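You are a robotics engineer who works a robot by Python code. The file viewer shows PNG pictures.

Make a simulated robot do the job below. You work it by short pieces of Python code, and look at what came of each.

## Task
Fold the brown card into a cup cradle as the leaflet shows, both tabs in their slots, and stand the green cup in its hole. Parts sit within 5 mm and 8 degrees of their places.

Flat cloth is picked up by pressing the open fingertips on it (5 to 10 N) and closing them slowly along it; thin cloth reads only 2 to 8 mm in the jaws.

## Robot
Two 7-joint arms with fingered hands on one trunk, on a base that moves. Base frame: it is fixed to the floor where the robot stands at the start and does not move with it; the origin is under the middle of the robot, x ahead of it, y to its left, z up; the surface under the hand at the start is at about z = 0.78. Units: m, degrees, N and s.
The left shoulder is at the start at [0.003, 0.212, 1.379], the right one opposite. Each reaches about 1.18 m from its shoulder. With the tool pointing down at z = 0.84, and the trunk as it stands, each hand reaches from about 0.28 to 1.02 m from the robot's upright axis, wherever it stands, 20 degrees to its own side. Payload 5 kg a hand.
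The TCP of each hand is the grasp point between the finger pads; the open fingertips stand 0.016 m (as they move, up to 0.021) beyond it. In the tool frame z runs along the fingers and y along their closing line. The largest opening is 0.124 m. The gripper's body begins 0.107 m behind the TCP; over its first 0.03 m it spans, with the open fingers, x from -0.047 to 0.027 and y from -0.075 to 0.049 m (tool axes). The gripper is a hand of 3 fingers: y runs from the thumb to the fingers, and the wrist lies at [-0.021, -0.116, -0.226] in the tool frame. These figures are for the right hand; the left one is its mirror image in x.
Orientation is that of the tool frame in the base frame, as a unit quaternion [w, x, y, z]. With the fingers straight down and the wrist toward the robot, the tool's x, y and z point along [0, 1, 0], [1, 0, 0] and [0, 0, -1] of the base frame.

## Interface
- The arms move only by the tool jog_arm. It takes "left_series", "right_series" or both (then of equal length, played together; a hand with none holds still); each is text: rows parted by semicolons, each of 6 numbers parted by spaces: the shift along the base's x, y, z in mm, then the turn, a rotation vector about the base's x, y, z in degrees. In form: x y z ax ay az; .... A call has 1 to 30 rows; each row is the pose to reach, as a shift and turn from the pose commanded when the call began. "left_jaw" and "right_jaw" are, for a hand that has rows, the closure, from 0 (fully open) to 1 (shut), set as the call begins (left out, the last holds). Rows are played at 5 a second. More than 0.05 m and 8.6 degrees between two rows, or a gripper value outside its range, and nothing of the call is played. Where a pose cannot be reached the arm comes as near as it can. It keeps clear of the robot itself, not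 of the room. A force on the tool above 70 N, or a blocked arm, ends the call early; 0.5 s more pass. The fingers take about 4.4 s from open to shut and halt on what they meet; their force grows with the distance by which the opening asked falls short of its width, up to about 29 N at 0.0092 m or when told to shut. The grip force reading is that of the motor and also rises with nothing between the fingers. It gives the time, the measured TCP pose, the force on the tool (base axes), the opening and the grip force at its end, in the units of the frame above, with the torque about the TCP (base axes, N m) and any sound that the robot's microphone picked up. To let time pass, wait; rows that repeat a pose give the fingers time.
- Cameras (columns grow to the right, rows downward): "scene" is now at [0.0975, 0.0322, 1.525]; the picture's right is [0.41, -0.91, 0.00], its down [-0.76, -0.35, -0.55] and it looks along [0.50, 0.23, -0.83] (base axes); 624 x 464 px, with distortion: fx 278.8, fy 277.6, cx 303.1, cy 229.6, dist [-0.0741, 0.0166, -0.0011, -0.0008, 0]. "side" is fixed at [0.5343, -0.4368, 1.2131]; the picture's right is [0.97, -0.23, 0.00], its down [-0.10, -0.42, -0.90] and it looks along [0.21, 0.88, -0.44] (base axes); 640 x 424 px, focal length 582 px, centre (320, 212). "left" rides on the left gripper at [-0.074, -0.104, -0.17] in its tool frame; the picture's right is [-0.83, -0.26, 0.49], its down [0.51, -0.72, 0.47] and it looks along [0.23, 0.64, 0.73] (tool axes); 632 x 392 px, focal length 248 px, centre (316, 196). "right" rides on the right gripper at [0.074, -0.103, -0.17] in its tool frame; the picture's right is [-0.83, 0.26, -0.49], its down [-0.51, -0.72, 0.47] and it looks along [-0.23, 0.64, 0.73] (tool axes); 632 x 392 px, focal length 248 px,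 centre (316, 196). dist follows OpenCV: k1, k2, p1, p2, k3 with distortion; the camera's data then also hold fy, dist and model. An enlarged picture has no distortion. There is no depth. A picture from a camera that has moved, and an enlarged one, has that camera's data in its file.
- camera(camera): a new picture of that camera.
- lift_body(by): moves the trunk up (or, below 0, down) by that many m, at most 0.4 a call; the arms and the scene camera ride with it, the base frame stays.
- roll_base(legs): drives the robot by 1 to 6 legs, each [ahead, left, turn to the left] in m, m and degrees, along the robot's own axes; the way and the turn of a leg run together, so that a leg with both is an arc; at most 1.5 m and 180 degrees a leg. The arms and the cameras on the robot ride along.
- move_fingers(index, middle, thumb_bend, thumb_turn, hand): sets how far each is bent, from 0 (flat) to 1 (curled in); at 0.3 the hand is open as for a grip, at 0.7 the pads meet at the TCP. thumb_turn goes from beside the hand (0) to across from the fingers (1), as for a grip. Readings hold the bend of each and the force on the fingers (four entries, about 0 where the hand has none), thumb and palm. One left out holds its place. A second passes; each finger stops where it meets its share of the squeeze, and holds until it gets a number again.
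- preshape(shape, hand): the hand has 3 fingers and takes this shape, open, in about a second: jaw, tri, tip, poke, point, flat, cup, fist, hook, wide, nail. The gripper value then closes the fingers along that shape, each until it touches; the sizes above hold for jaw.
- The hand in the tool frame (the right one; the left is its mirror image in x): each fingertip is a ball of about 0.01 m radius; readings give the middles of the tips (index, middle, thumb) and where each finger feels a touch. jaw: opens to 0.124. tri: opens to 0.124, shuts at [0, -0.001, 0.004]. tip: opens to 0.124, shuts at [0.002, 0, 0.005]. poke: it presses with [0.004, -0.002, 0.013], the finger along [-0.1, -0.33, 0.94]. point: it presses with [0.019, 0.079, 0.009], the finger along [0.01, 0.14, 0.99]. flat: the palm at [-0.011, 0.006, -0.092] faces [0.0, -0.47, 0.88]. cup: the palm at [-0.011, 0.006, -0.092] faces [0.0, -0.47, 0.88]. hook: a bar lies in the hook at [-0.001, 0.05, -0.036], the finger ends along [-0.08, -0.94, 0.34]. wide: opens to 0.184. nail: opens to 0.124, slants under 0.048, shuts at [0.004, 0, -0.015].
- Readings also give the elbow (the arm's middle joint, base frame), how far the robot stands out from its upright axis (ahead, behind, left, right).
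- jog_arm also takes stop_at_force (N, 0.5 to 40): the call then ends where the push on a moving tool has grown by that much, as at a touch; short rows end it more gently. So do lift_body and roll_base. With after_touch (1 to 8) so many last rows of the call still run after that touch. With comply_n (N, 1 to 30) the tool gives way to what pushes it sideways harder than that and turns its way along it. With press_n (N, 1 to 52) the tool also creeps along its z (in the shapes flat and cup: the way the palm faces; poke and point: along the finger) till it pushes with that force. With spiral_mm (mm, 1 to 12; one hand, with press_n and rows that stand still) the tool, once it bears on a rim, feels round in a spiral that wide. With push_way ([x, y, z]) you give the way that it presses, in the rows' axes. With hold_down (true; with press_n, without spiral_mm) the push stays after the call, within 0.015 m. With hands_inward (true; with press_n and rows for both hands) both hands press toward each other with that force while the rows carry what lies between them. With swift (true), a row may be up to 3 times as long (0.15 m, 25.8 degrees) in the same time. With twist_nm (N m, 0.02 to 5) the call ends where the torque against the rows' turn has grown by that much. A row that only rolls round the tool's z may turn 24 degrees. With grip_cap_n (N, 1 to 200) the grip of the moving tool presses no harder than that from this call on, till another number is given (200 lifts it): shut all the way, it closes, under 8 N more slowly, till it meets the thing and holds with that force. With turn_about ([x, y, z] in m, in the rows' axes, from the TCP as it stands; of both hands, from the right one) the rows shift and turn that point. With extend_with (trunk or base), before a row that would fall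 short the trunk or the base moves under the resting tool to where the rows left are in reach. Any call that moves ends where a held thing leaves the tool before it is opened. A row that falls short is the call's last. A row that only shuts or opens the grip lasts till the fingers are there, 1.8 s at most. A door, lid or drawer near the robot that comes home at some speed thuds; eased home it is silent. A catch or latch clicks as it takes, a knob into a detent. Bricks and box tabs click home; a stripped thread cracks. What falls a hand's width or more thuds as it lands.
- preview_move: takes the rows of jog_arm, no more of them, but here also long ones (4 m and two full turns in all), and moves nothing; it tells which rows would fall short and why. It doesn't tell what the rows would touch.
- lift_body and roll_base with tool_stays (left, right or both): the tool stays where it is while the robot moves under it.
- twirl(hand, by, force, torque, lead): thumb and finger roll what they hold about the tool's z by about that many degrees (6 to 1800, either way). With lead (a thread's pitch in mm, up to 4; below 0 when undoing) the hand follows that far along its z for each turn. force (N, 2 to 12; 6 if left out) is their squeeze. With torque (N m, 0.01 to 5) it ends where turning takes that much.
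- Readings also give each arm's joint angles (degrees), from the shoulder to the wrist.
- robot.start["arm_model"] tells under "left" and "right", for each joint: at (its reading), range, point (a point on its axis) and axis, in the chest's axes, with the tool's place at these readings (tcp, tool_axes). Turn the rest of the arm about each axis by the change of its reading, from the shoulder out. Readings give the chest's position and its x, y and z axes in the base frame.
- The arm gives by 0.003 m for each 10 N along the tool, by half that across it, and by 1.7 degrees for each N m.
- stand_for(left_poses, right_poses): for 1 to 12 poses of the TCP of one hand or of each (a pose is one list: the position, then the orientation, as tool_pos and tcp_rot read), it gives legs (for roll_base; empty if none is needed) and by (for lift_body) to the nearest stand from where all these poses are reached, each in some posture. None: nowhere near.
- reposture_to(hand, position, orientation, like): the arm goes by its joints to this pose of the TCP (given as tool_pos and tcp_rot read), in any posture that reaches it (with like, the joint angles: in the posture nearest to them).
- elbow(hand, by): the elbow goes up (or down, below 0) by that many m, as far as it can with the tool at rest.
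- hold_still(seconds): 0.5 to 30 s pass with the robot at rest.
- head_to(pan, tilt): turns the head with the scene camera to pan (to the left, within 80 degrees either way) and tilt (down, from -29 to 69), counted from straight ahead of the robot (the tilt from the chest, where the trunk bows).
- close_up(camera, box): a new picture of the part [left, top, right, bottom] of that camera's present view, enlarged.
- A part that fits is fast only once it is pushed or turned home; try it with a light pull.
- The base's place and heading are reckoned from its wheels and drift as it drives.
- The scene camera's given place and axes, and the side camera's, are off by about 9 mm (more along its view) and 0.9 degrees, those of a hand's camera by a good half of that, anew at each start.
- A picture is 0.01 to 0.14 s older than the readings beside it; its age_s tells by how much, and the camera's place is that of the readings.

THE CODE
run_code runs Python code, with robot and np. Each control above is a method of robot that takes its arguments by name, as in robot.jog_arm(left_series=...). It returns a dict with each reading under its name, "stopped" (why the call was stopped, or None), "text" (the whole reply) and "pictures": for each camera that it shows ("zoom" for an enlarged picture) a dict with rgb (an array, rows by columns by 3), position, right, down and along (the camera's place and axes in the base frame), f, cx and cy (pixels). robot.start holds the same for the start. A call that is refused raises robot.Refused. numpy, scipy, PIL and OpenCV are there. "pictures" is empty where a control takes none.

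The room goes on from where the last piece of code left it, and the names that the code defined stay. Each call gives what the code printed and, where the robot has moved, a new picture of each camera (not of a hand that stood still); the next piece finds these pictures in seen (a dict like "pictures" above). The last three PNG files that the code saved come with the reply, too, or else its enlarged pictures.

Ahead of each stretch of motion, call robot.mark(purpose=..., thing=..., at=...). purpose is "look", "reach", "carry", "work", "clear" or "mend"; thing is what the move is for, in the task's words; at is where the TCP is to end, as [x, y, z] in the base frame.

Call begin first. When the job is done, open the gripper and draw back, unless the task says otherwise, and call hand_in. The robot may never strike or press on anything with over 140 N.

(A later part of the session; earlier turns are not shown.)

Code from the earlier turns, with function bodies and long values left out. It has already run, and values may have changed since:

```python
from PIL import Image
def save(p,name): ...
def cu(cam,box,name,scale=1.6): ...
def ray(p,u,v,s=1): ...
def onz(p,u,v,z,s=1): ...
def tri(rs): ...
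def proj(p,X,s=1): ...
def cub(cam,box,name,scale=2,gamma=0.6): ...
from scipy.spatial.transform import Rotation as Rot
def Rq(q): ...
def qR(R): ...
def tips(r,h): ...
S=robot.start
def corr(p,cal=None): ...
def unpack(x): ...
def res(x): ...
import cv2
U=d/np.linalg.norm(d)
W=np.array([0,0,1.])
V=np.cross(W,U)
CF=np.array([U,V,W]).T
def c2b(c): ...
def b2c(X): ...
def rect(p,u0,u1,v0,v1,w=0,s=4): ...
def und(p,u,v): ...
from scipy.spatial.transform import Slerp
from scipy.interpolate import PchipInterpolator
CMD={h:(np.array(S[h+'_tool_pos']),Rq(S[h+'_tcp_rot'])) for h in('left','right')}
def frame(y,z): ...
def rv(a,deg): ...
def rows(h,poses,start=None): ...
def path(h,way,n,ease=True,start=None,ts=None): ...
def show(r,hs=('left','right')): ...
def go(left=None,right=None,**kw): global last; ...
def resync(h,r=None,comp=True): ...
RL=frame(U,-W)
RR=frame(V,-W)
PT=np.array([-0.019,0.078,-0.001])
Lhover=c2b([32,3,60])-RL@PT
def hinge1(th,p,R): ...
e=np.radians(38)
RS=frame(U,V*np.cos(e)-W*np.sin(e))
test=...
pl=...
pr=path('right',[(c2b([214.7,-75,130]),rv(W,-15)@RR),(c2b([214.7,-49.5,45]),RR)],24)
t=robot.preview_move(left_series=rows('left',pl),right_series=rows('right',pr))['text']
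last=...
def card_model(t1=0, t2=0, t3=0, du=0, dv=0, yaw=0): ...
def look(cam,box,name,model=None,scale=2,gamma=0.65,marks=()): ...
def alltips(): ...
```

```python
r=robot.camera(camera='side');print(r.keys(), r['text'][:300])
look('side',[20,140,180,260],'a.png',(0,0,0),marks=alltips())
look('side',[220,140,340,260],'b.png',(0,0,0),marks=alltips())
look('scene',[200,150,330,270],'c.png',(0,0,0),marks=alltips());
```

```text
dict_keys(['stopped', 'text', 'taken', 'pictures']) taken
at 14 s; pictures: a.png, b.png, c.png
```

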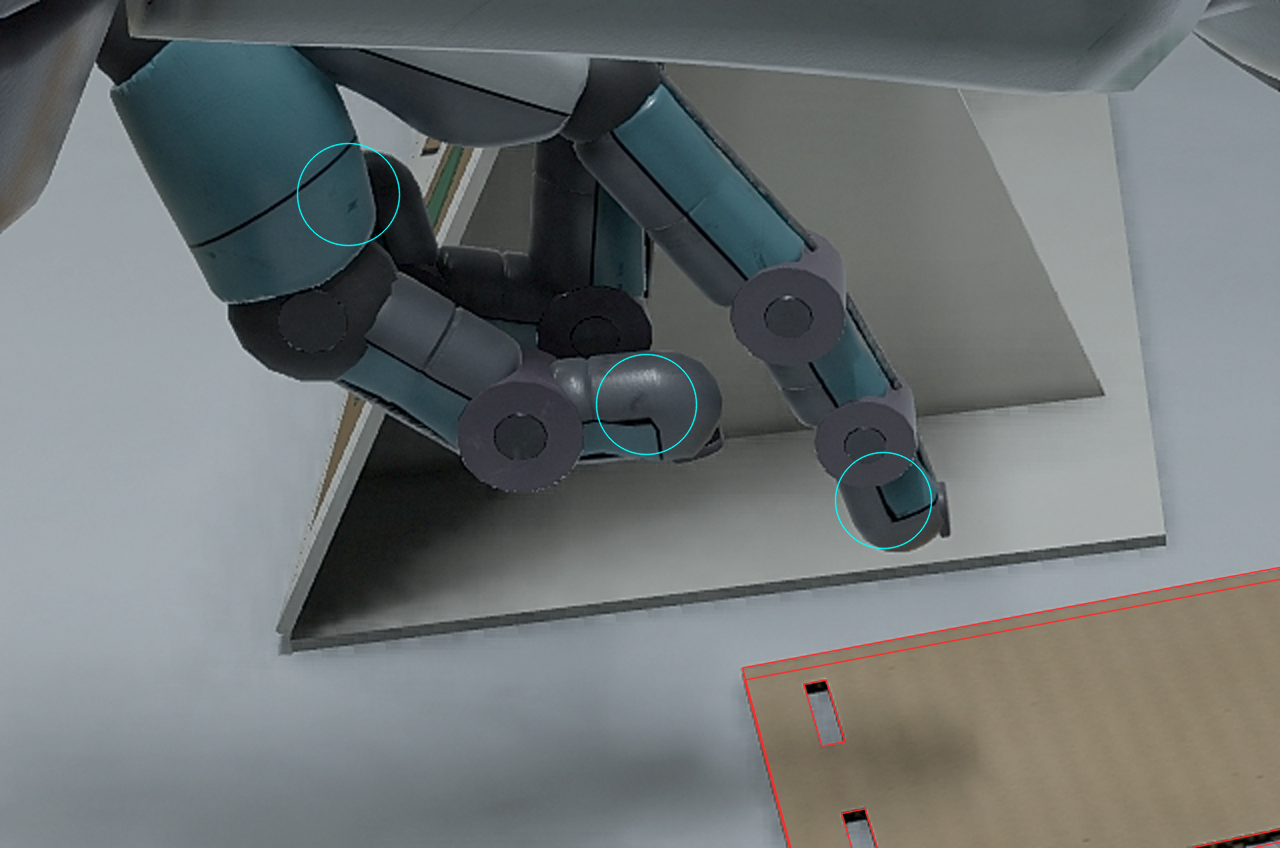

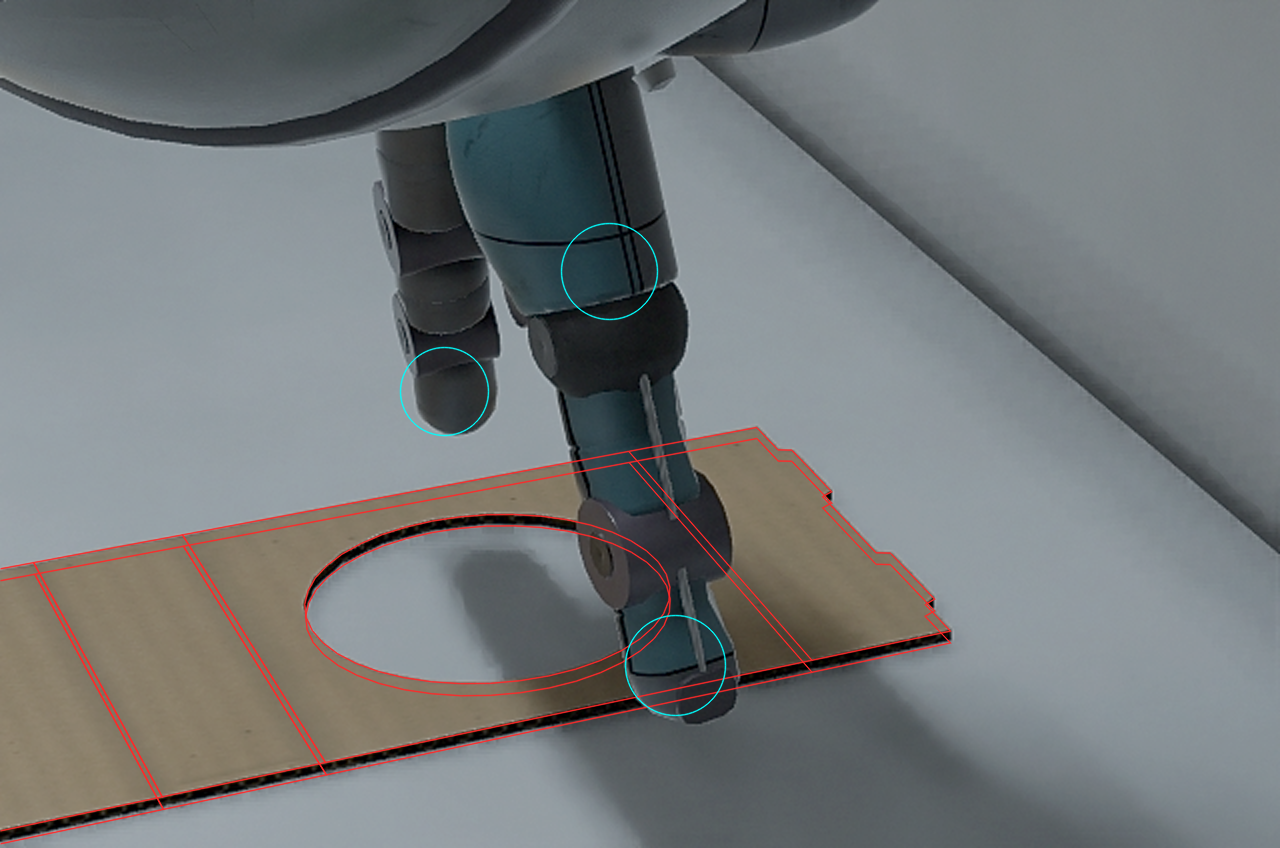

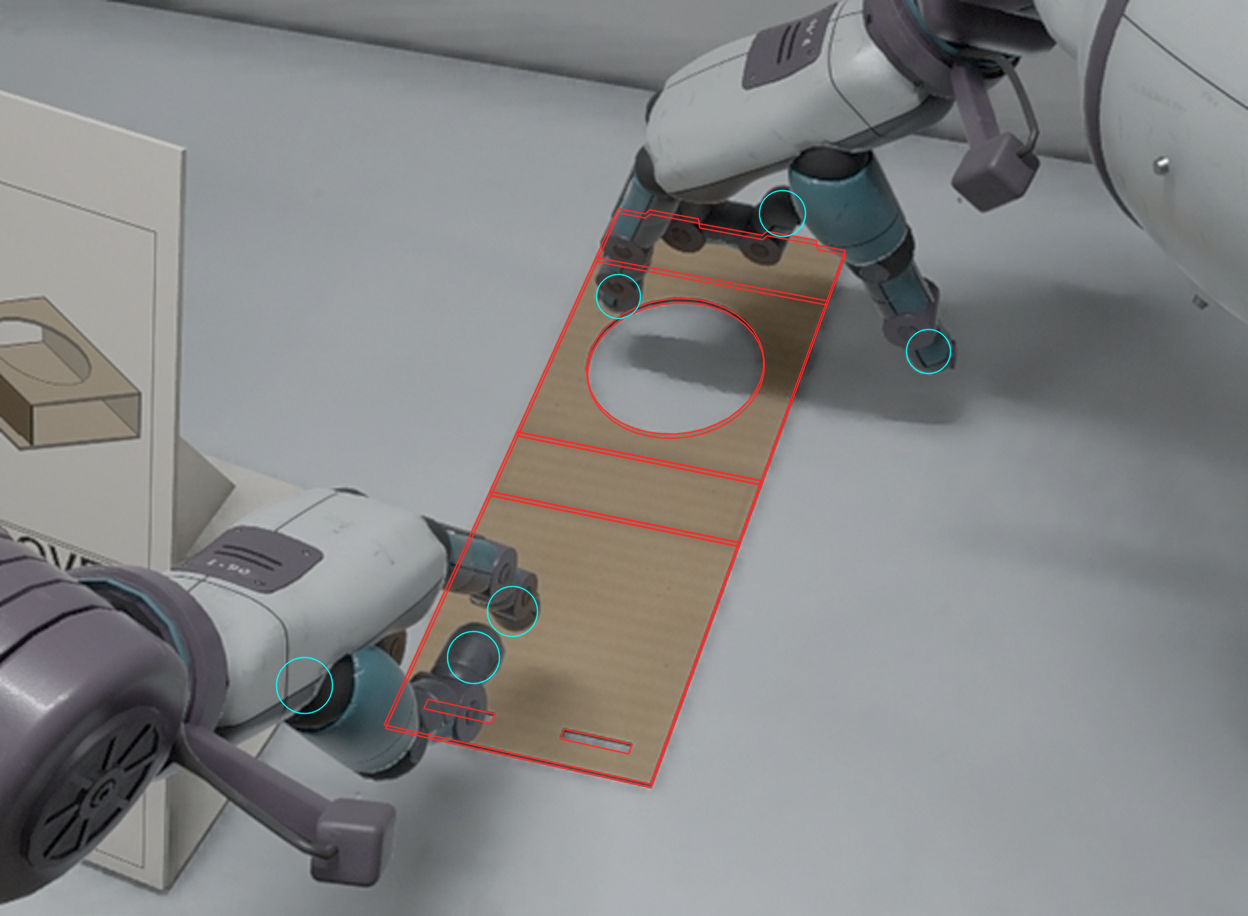

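```python
PT=np.array([-0.0185,0.078,-0.0003])
pl=path('left',[(c2b([32,3,13])-RL@PT,RL)],16)
pr=path('right',[(c2b([212,-49.3,8]),RR)],16)
robot.mark(purpose='reach',thing='brown card',at=pr[-1][0].tolist())
r=go(pl,pr,right_jaw=0.74)
robot.mark(purpose='work',thing='brown card',at=(c2b([32,3,10])-RL@PT).tolist())
r=go([CMD['left']]*4,press_n=10,hold_down=True);resync('left')
look('left',[230,0,420,220],'a.png',None,marks=alltips())
look('side',[220,170,320,260],'b.png',None,marks=alltips())
look('right',[220,150,420,330],'c.png',None,marks=alltips());print(r['right_fingertips'])
```

```text
t 17.4 stopped None {"left joints allow a turn about the tool's z of": [240.0, -50.0], "right joints allow a turn about the tool's z of": [130.0, -10.0]}
left tcp [-45.1  21.   12. ] cmd [-46.   21.5  12.7] rot err [ 0.   0.  -0.2] F [-0.2  0.4  0.3] open 0.0001 grip 0.1 ff [0.0, 0.0, 0.0, 0.1, 0.1, 0.0] bend [0.28, 1.0, 0.99, 0.87]
   tips [[33.1, 2.6, 12.3], [-54.0, 35.0, 82.2], [-8.3, -2.7, 44.3]] elbow [-585.  170.  208.] q [-23.3, 25.1, 9.4, 128.1, 14.3, -63.0, 20.6]
right tcp [211.5 -49.    7.5] cmd [212.  -49.3   8. ] rot err [ 0.   0.  -0.1] F [-0.4 -0.4 -0.2] open 0.033 grip 0.0 ff [0.0, 0.1, 0.0, 0.0, 0.0, 0.1] bend [0.71, 0.93, 0.5, 1.0]
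   tips [[206.8, -23.1, 22.7], [224.2, -54.4, 63.5], [208.5, -75.7, 23.4]] elbow [ -99. -424.  359.] q [65.5, -11.9, -81.3, 38.4, 92.5, -53.8, -63.0]
t 18.7 stopped None {'left_mean force': [-1.05, 0.19, 4.01], 'left_still pressing with': 10, 'left_touch': [[-0.0206, 0.0812, 0.0063], None, None], 'right_mean force': [-0.01, -0.05, -0.14], "left joints allow a turn about the tool's z of": [240.0, -50.0]}
left tcp [-44.4  20.6   7.4] cmd [-46.   21.5  12.7] rot err [-0.3 -1.  -0.1] F [-1.8  0.7  6.2] open 0.119 grip 0.1 ff [6.5, 0.0, 0.0, 0.0, 0.1, 0.1] bend [0.28, 1.0, 0.99, 0.87]
   tips [[34.1, 2.7, 10.0], [-54.5, 35.1, 77.4], [-8.1, -2.8, 40.5]] elbow [-589.  164.  206.] q [-23.4, 24.5, 9.2, 127.3, 13.7, -61.1, 20.5]
right tcp [211.7 -49.7   8.2] cmd [212.  -49.3   8. ] rot err [ 0.   0.  -0.1] F [ 0.2 -0.1 -0.2] open 0.033 grip 0.1 ff [0.0, 0.0, 0.0, 0.0, 0.0, 0.0] bend [0.71, 0.93, 0.5, 1.0]
   tips [[206.9, -23.8, 23.4], [224.4, -55.1, 64.2], [208.7, -76.4, 24.1]] elbow [-102. -422.  361.] q [65.4, -12.0, -81.3, 38.4, 92.5, -53.8, -63.0]
[[0.0048, 0.0259, -0.0152], [-0.0127, -0.0054, -0.056], [0.003, -0.0267, -0.0159]]
at 19 s; pictures: scene, right, left, side, a.png, b.png, c.png
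```

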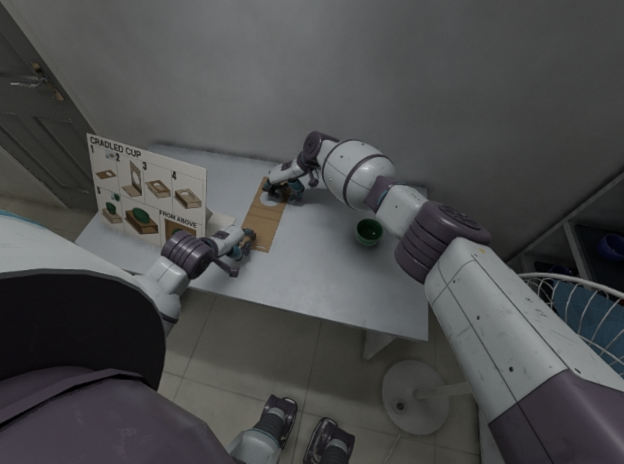

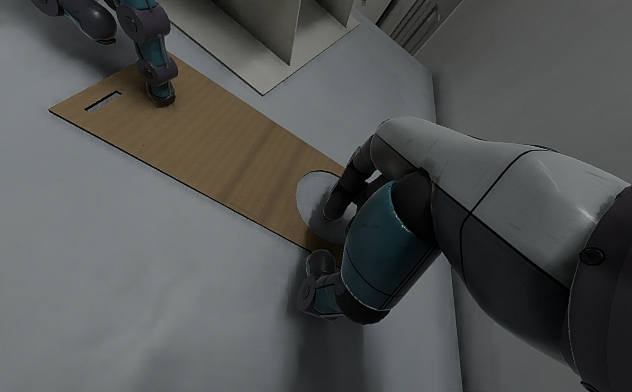

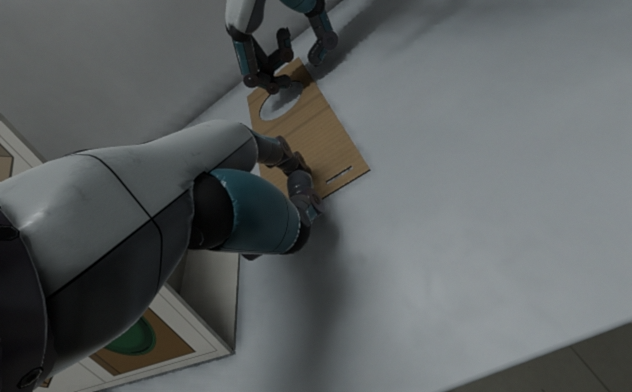

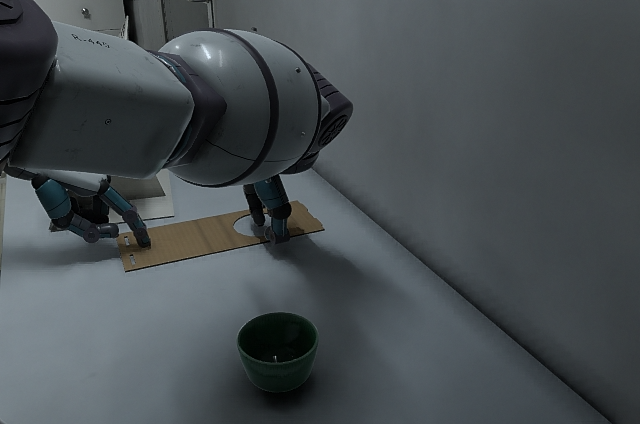

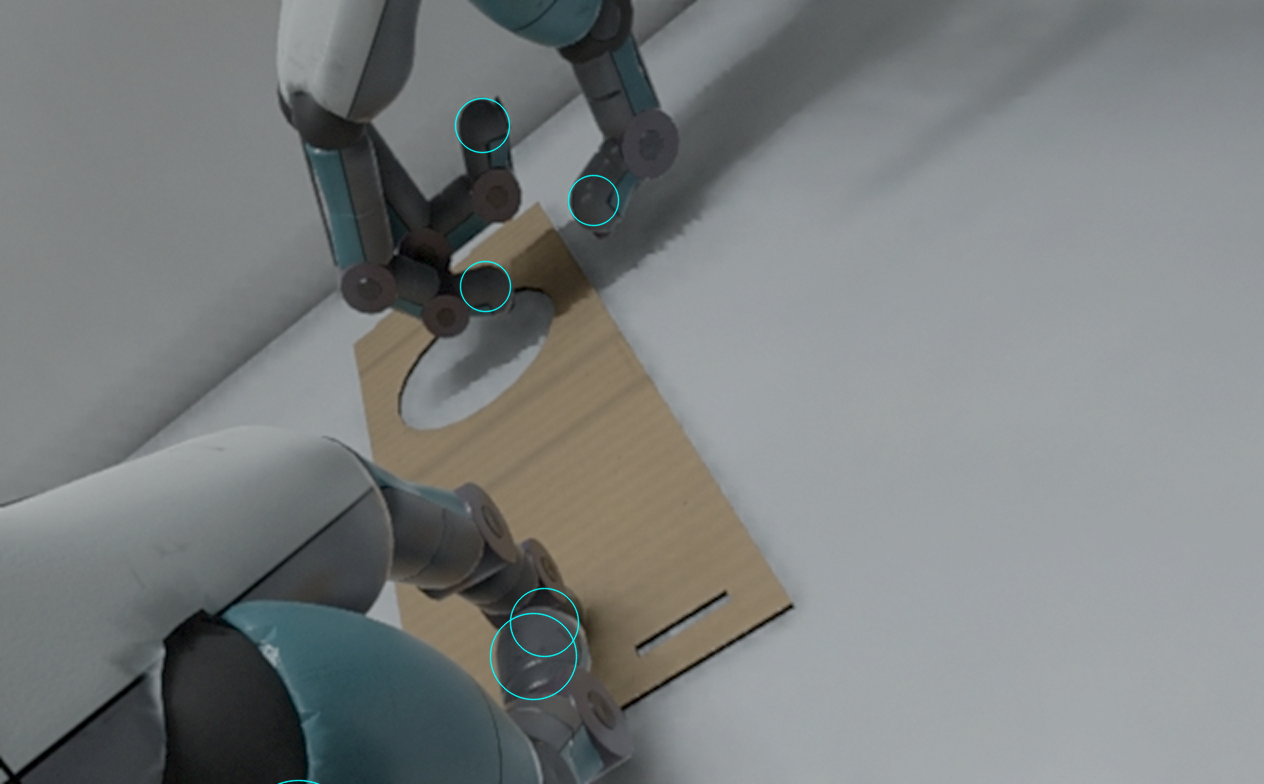

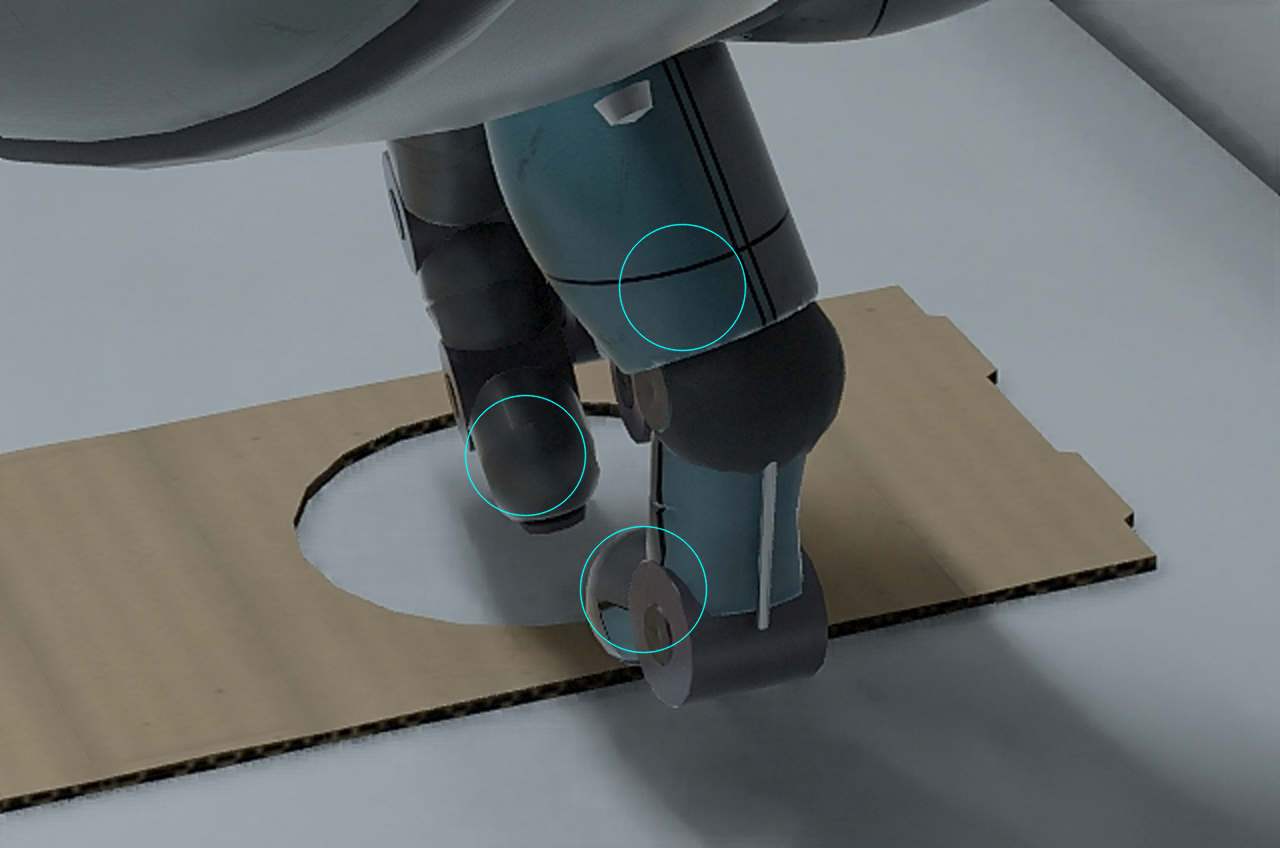

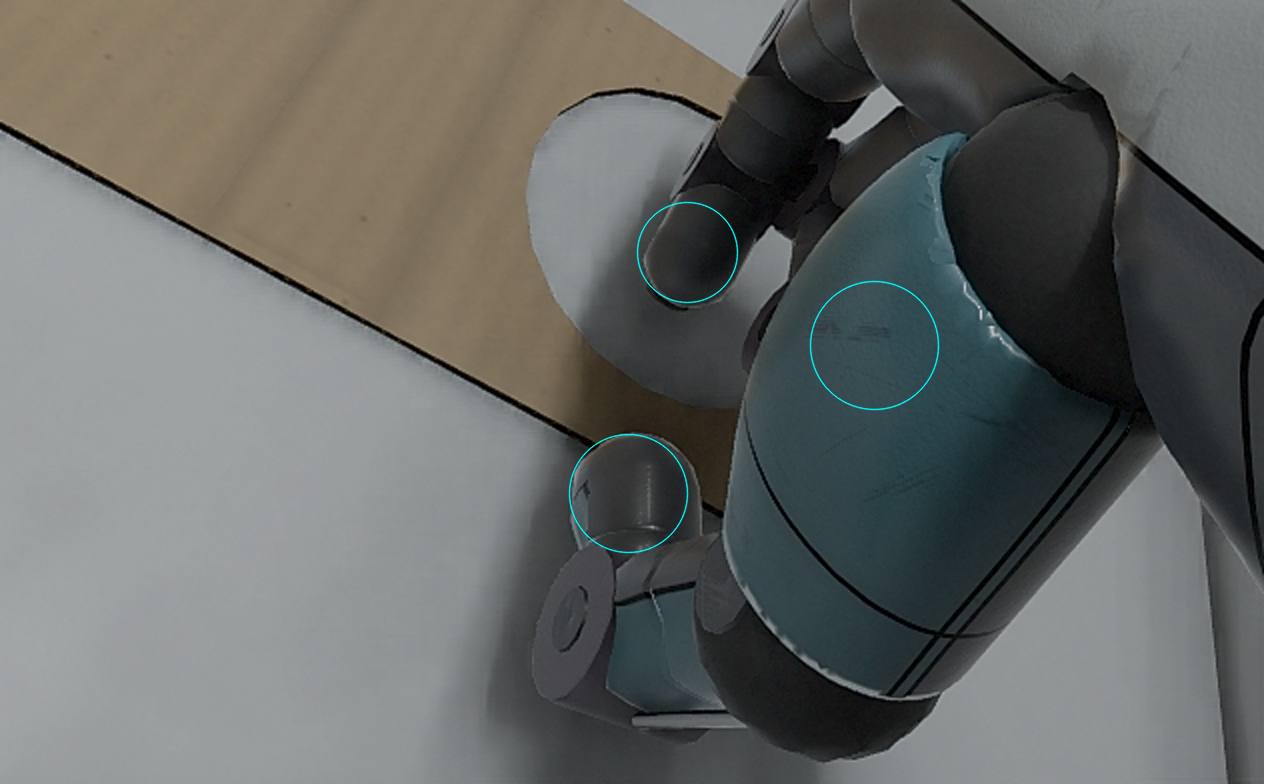

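```python
robot.mark(purpose='reach',thing='brown card',at=c2b([217,-49,-4]).tolist())
r=go(right=path('right',[(c2b([217,-49,-1.5]),RR)],3))
r=go(right=[CMD['right']]*4,press_n=3);resync('right')
r=go(right=[CMD['right']]*9,press_n=3,right_jaw=1,grip_cap_n=5);resync('right')
look('left',[250,20,370,130],'a.png',None)
look('side',[220,170,320,260],'b.png',None)
look('right',[250,170,390,300],'c.png',None);print(r['right_fingertips'])
```

```text
t 19.9 stopped None {'left_still pressing with': 10, 'left_touch': [[-0.0203, 0.0801, 0.0066], None, None], "right joints allow a turn about the tool's z of": [130.0, -10.0]}
left tcp [-43.6  20.    5.8] cmd [-44.1  20.5   5.6] rot err [-0.4 -1.5 -0.1] F [-2.2  2.  11.2] open 0.0002 grip 0.0 ff [10.7, 0.0, 0.1, 0.0, 0.1, 0.0] bend [0.28, 1.0, 0.99, 0.87]
   tips [[34.3, 0.6, 8.3], [-54.3, 34.4, 75.7], [-7.6, -3.3, 39.3]] elbow [-591.  164.  205.] q [-23.6, 24.3, 9.3, 127.2, 13.4, -60.4, 20.5]
right tcp [215.9 -48.1  -0.8] cmd [217.  -49.   -1.5] rot err [ 0.   0.  -0.1] F [-0.  -0.1  0.6] open 0.033 grip 0.1 ff [0.1, 0.0, 0.0, 0.0, 0.0, 0.0] bend [0.71, 0.93, 0.5, 1.0]
   tips [[211.1, -22.2, 14.4], [228.5, -53.5, 55.2], [212.8, -74.8, 15.1]] elbow [-105. -404.  365.] q [65.1, -13.9, -80.4, 33.9, 93.1, -54.0, -66.2]
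t 21.1 stopped None {'left_mean force': [-1.92, 1.83, 9.87], 'left_still pressing with': 10, 'left_touch': [[-0.0208, 0.0802, 0.0073], None, None], 'right_mean force': [-0.12, 0.06, -0.01], 'right_touch': [[0.0091, 0.0206, -0.0047], None, None], "right joints allow a turn about the tool's z of": [130.0, -10.0]}
left tcp [-43.5  20.2   5.5] cmd [-44.1  20.5   5.6] rot err [-0.4 -1.7  0. ] F [-0.6  2.3  8.6] open 0.119 grip 0.1 ff [9.0, 0.1, 0.0, 0.0, 0.0, 0.0] bend [0.28, 1.0, 0.99, 0.87]
   tips [[33.9, 1.4, 8.3], [-54.4, 34.6, 75.4], [-7.5, -3.1, 39.1]] elbow [-590.  164.  201.] q [-23.6, 24.2, 9.3, 127.2, 13.4, -60.2, 20.6]
right tcp [215.9 -48.6  -5.5] cmd [217.  -49.   -1.5] rot err [-0.  -0.1 -0.1] F [ 0.2 -0.   1.1] open 0.0329 grip 0.1 ff [1.2, 0.0, 0.0, 0.1, 0.1, 0.0] bend [0.71, 0.93, 0.5, 1.0]
   tips [[211.1, -22.7, 9.7], [228.4, -54.0, 50.6], [212.8, -75.3, 10.4]] elbow [-104. -406.  359.] q [64.8, -14.3, -80.2, 33.0, 93.2, -53.9, -67.0]
t 24.6 stopped None {'left_mean force': [-1.16, 1.42, 9.71], 'left_still pressing with': 10, 'left_touch': [[-0.0197, 0.0802, 0.0063], None, None], 'right_mean force': [1.58, 1.29, 3.11], 'right_touch': [[0.0031, 0.0058, -0.0058], None, [-0.0019, -0.0108, -0.0055]], "right joints allow a turn about the tool's z of": [130.0, -10.0]}
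left tcp [-43.4  19.7   5.6] cmd [-44.1  20.5   5.6] rot err [-0.5 -1.9  0. ] F [-2.3  1.2 10.4] open 0.0 grip 0.1 ff [10.4, 0.1, 0.1, 0.0, 0.1, 0.1] bend [0.28, 1.0, 0.99, 0.87]
   tips [[33.3, 1.1, 8.6], [-54.7, 34.3, 75.4], [-7.6, -3.4, 39.4]] elbow [-590.  164.  201.] q [-23.7, 24.2, 9.3, 127.1, 13.4, -60.1, 20.5]
right tcp [215.8 -48.1  -5.7] cmd [215.8 -48.6  -5.8] rot err [ 0.   0.  -0.1] F [1.8 0.8 2.6] open 0.0094 grip 5.1 ff [6.7, 0.0, 0.0, 0.0, 4.7, 0.1] bend [0.74, 0.99, 0.5, 1.0]
   tips [[209.2, -34.9, 8.7], [229.2, -50.0, 62.2], [213.3, -66.8, 11.8]] elbow [-104. -402.  363.] q [64.7, -14.5, -80.1, 32.7, 93.1, -53.9, -67.1]
[[0.0066, 0.0132, -0.0144], [-0.0134, -0.0019, -0.0679], [0.0024, -0.0187, -0.0175]]
at 25 s; pictures: scene, right, left, side, a.png, b.png, c.png
```

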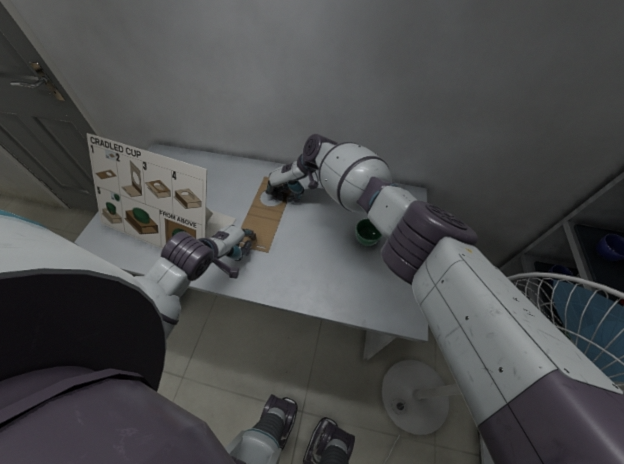

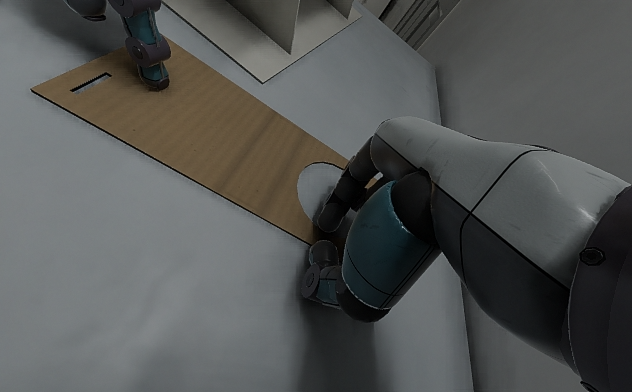

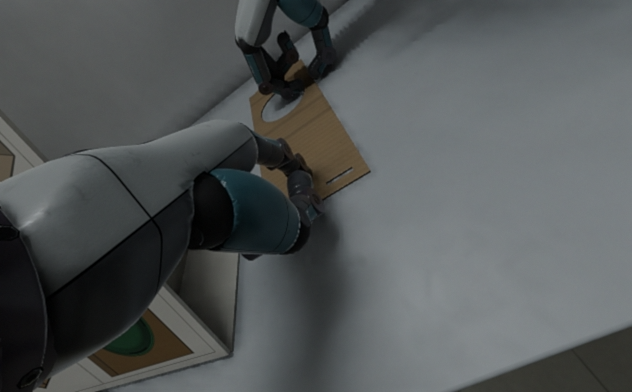

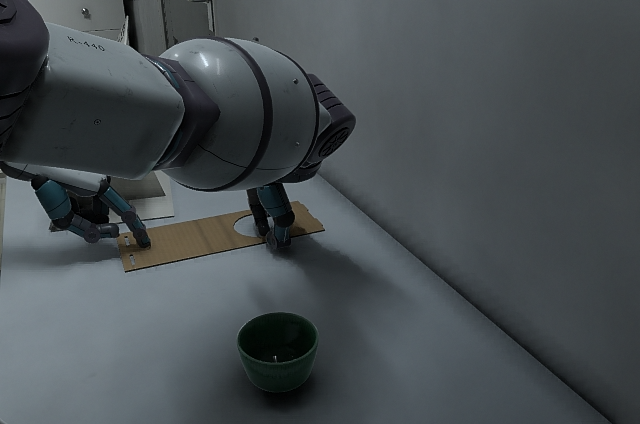

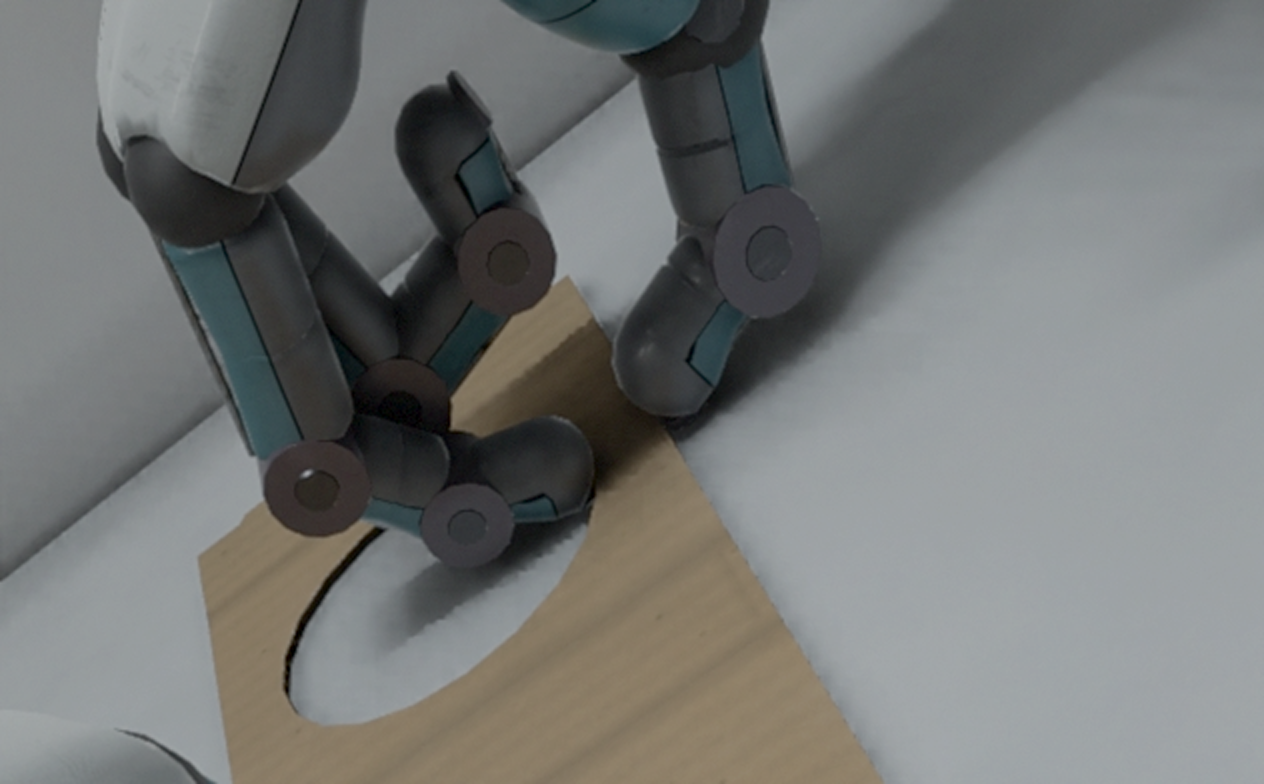

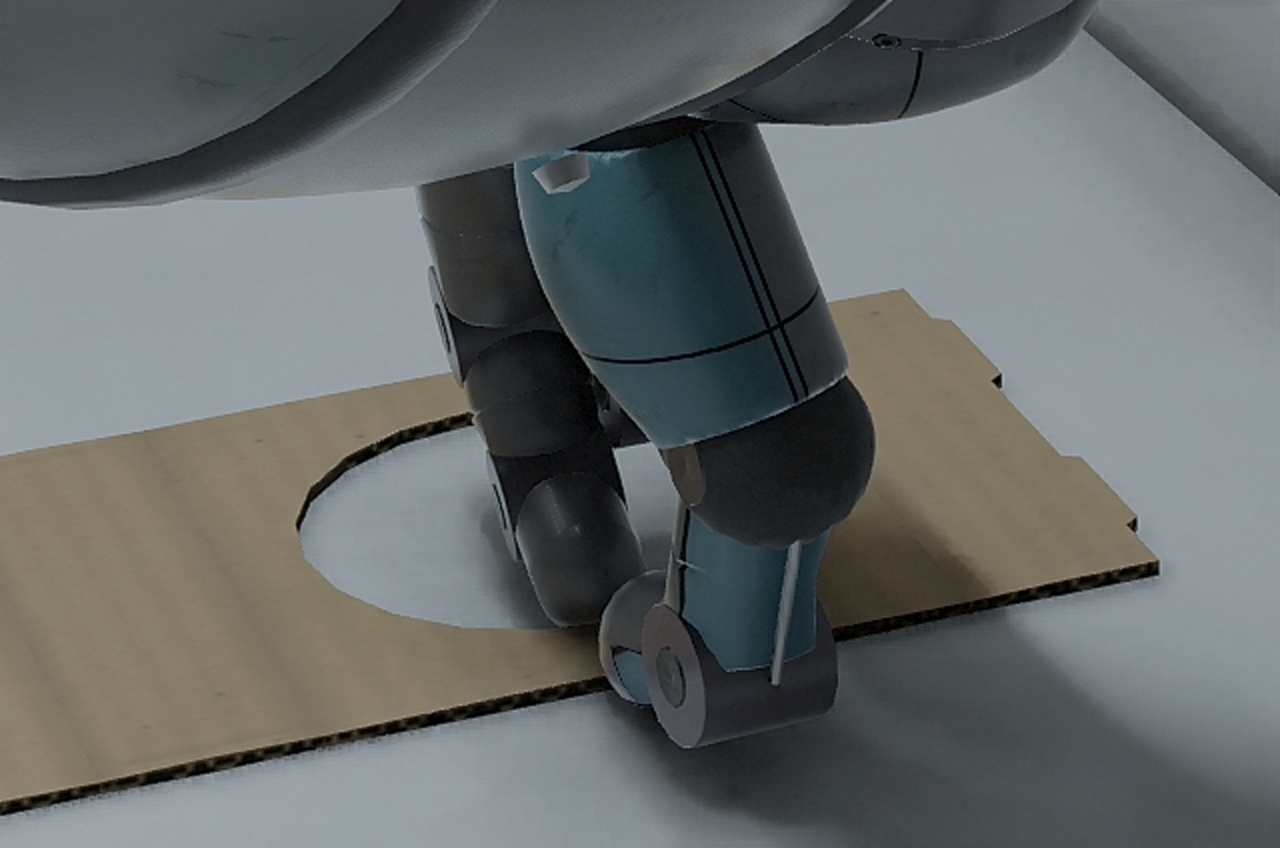

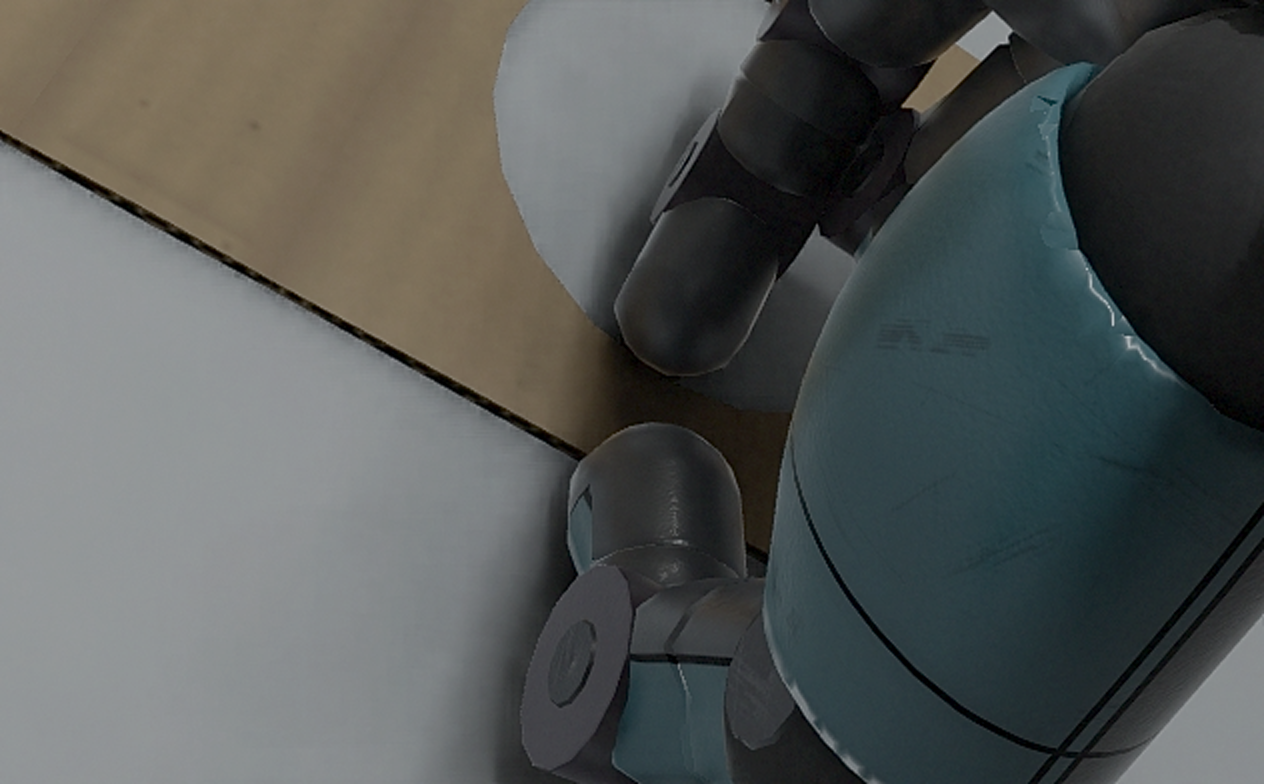

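```python
def hinge1(th,p,R):
    H=c2b([123.3,0,-1.0]);Q=rv(-V,th);return (H+Q@(p-H),Q@R)
G0=(CMD['right'][0]+[0,0,0.0006],CMD['right'][1])
pr=[hinge1(t,*G0) for t in (1.5,4,7.5,11.5,16,20)]
robot.mark(purpose='work',thing='brown card',at=hinge1(60,*G0)[0].tolist())
r=go(right=pr)
look('side',[100,140,340,300],'a.png',(20,0,0))
look('left',[210,0,400,200],'b.png',None);
```

```text
t 26.4 stopped None {'left_still pressing with': 10, 'left_touch': [[-0.0202, 0.0818, 0.0072], None, None], 'right_touch': [[0.0005, 0.0047, -0.0062], None, [-0.0023, -0.0107, -0.0068]], "right joints allow a turn about the tool's z of": [140.0, -60.0]}
left tcp [-42.8  19.7   6.7] cmd [-44.1  20.5   5.6] rot err [-0.5 -1.9 -0.1] F [-0.9  0.4 10.1] open 0.1191 grip 0.1 ff [9.8, 0.0, 0.0, 0.0, 0.0, 0.0] bend [0.28, 1.0, 0.99, 0.87]
   tips [[33.9, 1.0, 9.7], [-54.0, 34.3, 76.5], [-7.0, -3.5, 40.5]] elbow [-589.  164.  206.] q [-23.6, 24.3, 9.3, 127.2, 13.5, -60.1, 20.5]
right tcp [212.2 -48.9  25.3] cmd [211.6 -48.2  26. ] rot err [-0.4 -0.1 -0.2] F [ 0.2 -0.4 -1.2] open 0.0092 grip 5.1 ff [4.0, 0.0, 0.0, 0.0, 5.0, 0.1] bend [0.74, 0.99, 0.5, 1.0]
   tips [[201.7, -37.3, 36.1], [201.4, -50.3, 93.7], [203.8, -67.4, 41.1]] elbow [-104. -506.  356.] q [66.6, -2.0, -90.1, 62.5, 71.0, -36.9, -44.2]
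at 26 s; pictures: scene, right, left, side, a.png, b.png
```

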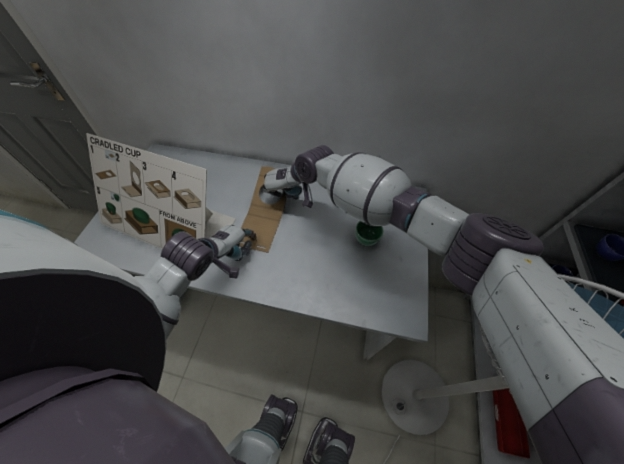

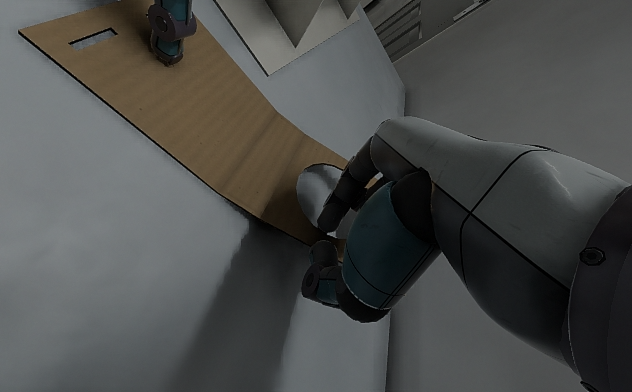

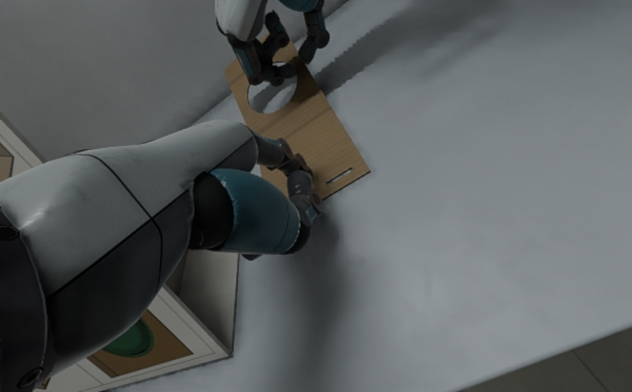

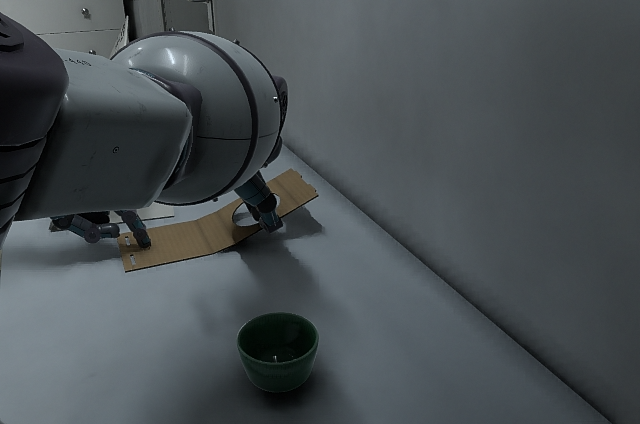

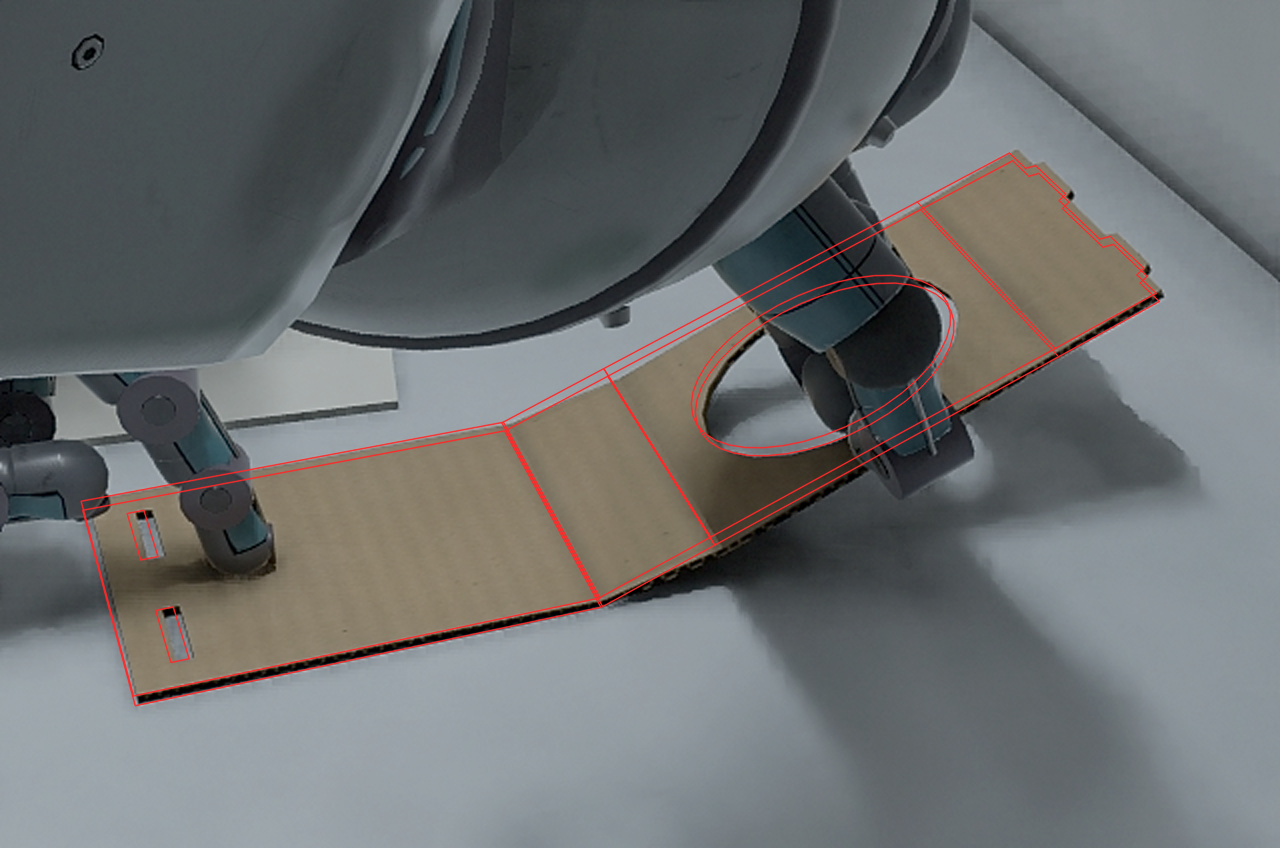

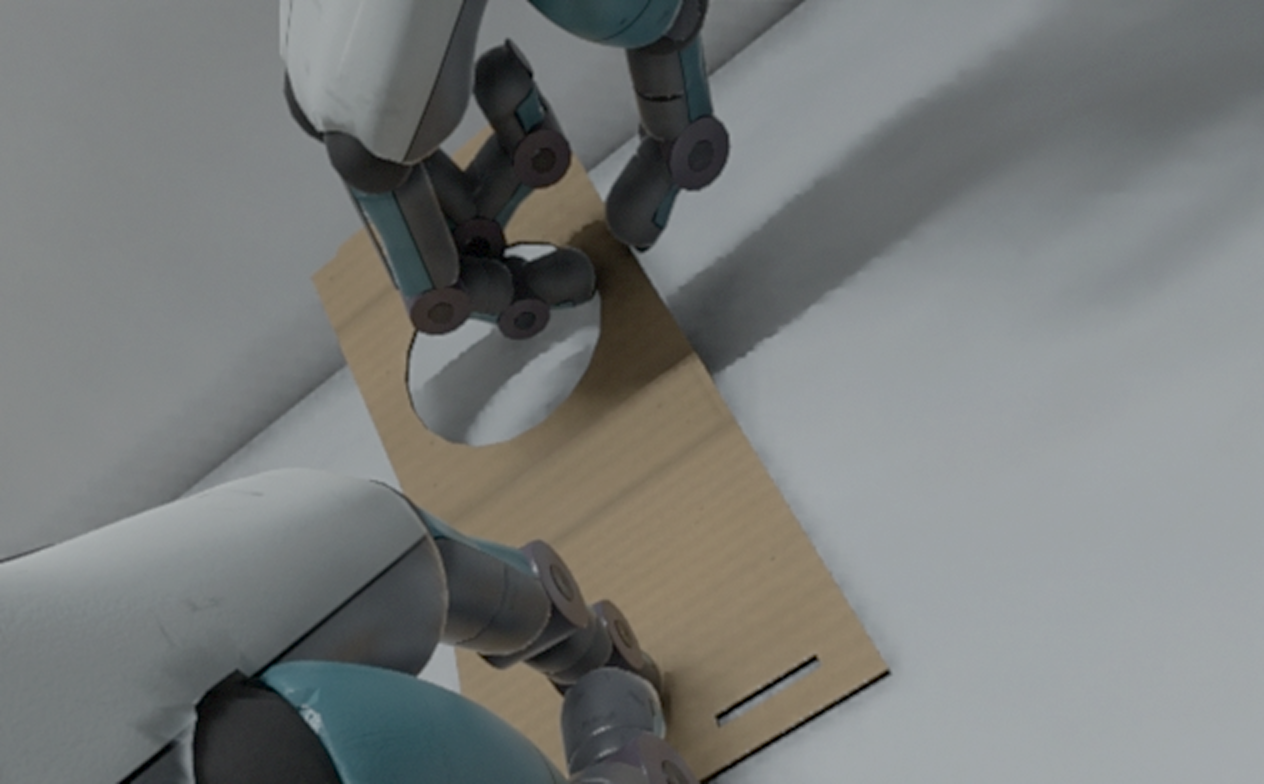

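```python
pr=[hinge1(t,*G0) for t in (22.5,26,30,34,38,42,46,50,54,58,62,66,69.5,72,73)]
t=robot.preview_move(right_series=rows('right',pr))['text'];print(t)
if 'short' not in t: r=go(right=pr)
look('scene',[180,120,350,280],'a.png',(73,0,0))
look('right',[0,0,420,330],'b.png',(73,0,0));
```

```text
every row is in reach
right fingertips at the last pose, as now bent (base frame): [[0.57, 0.347, 0.865], [0.528, 0.324, 0.899], [0.574, 0.316, 0.868]]
t 30.0 stopped stopped in row 15 (right hand): the held thing left the tool; the commanded pose is now the measured one {'left_still pressing with': 10, 'left_touch': [[-0.0209, 0.08, 0.0074], None, None], "right joints allow a turn about the tool's z of": [20.0, -140.0], 'the right forearm leant on something, up to 18 N': '', 'stopped in row 15 (right hand)': 'the held thing left the tool; the commanded pose is now the measured one'}
left tcp [-43.1  19.7   7. ] cmd [-44.1  20.5   5.6] rot err [-0.5 -1.7 -0.2] F [-1.1  0.5  9.2] open 0.1191 grip 0.1 ff [9.2, 0.0, 0.0, 0.1, 0.1, 0.0] bend [0.28, 1.0, 0.99, 0.87]
   tips [[33.5, 0.7, 9.7], [-54.1, 34.3, 76.8], [-7.3, -3.7, 40.6]] elbow [-591.  163.  209.] q [-23.6, 24.4, 9.2, 127.1, 13.7, -60.1, 20.4]
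right tcp [155.4 -49.4  85.5] cmd [154.9 -48.2  85.7] rot err [ 0.1 -0.2  0. ] F [ 0.1 -0.2 -0.5] open 0.0 grip 2.6 ff [0.0, 0.1, 0.0, 0.0, 0.1, 0.1] bend [0.75, 0.93, 0.54, 1.0]
   tips [[139.9, -42.4, 83.9], [104.3, -53.6, 114.7], [138.3, -60.7, 87.7]] elbow [-259. -551.  197.] q [39.5, 7.0, -77.5, 89.0, -28.4, -29.8, -14.5]
at 30 s; pictures: scene, right, side, a.png, b.png
```

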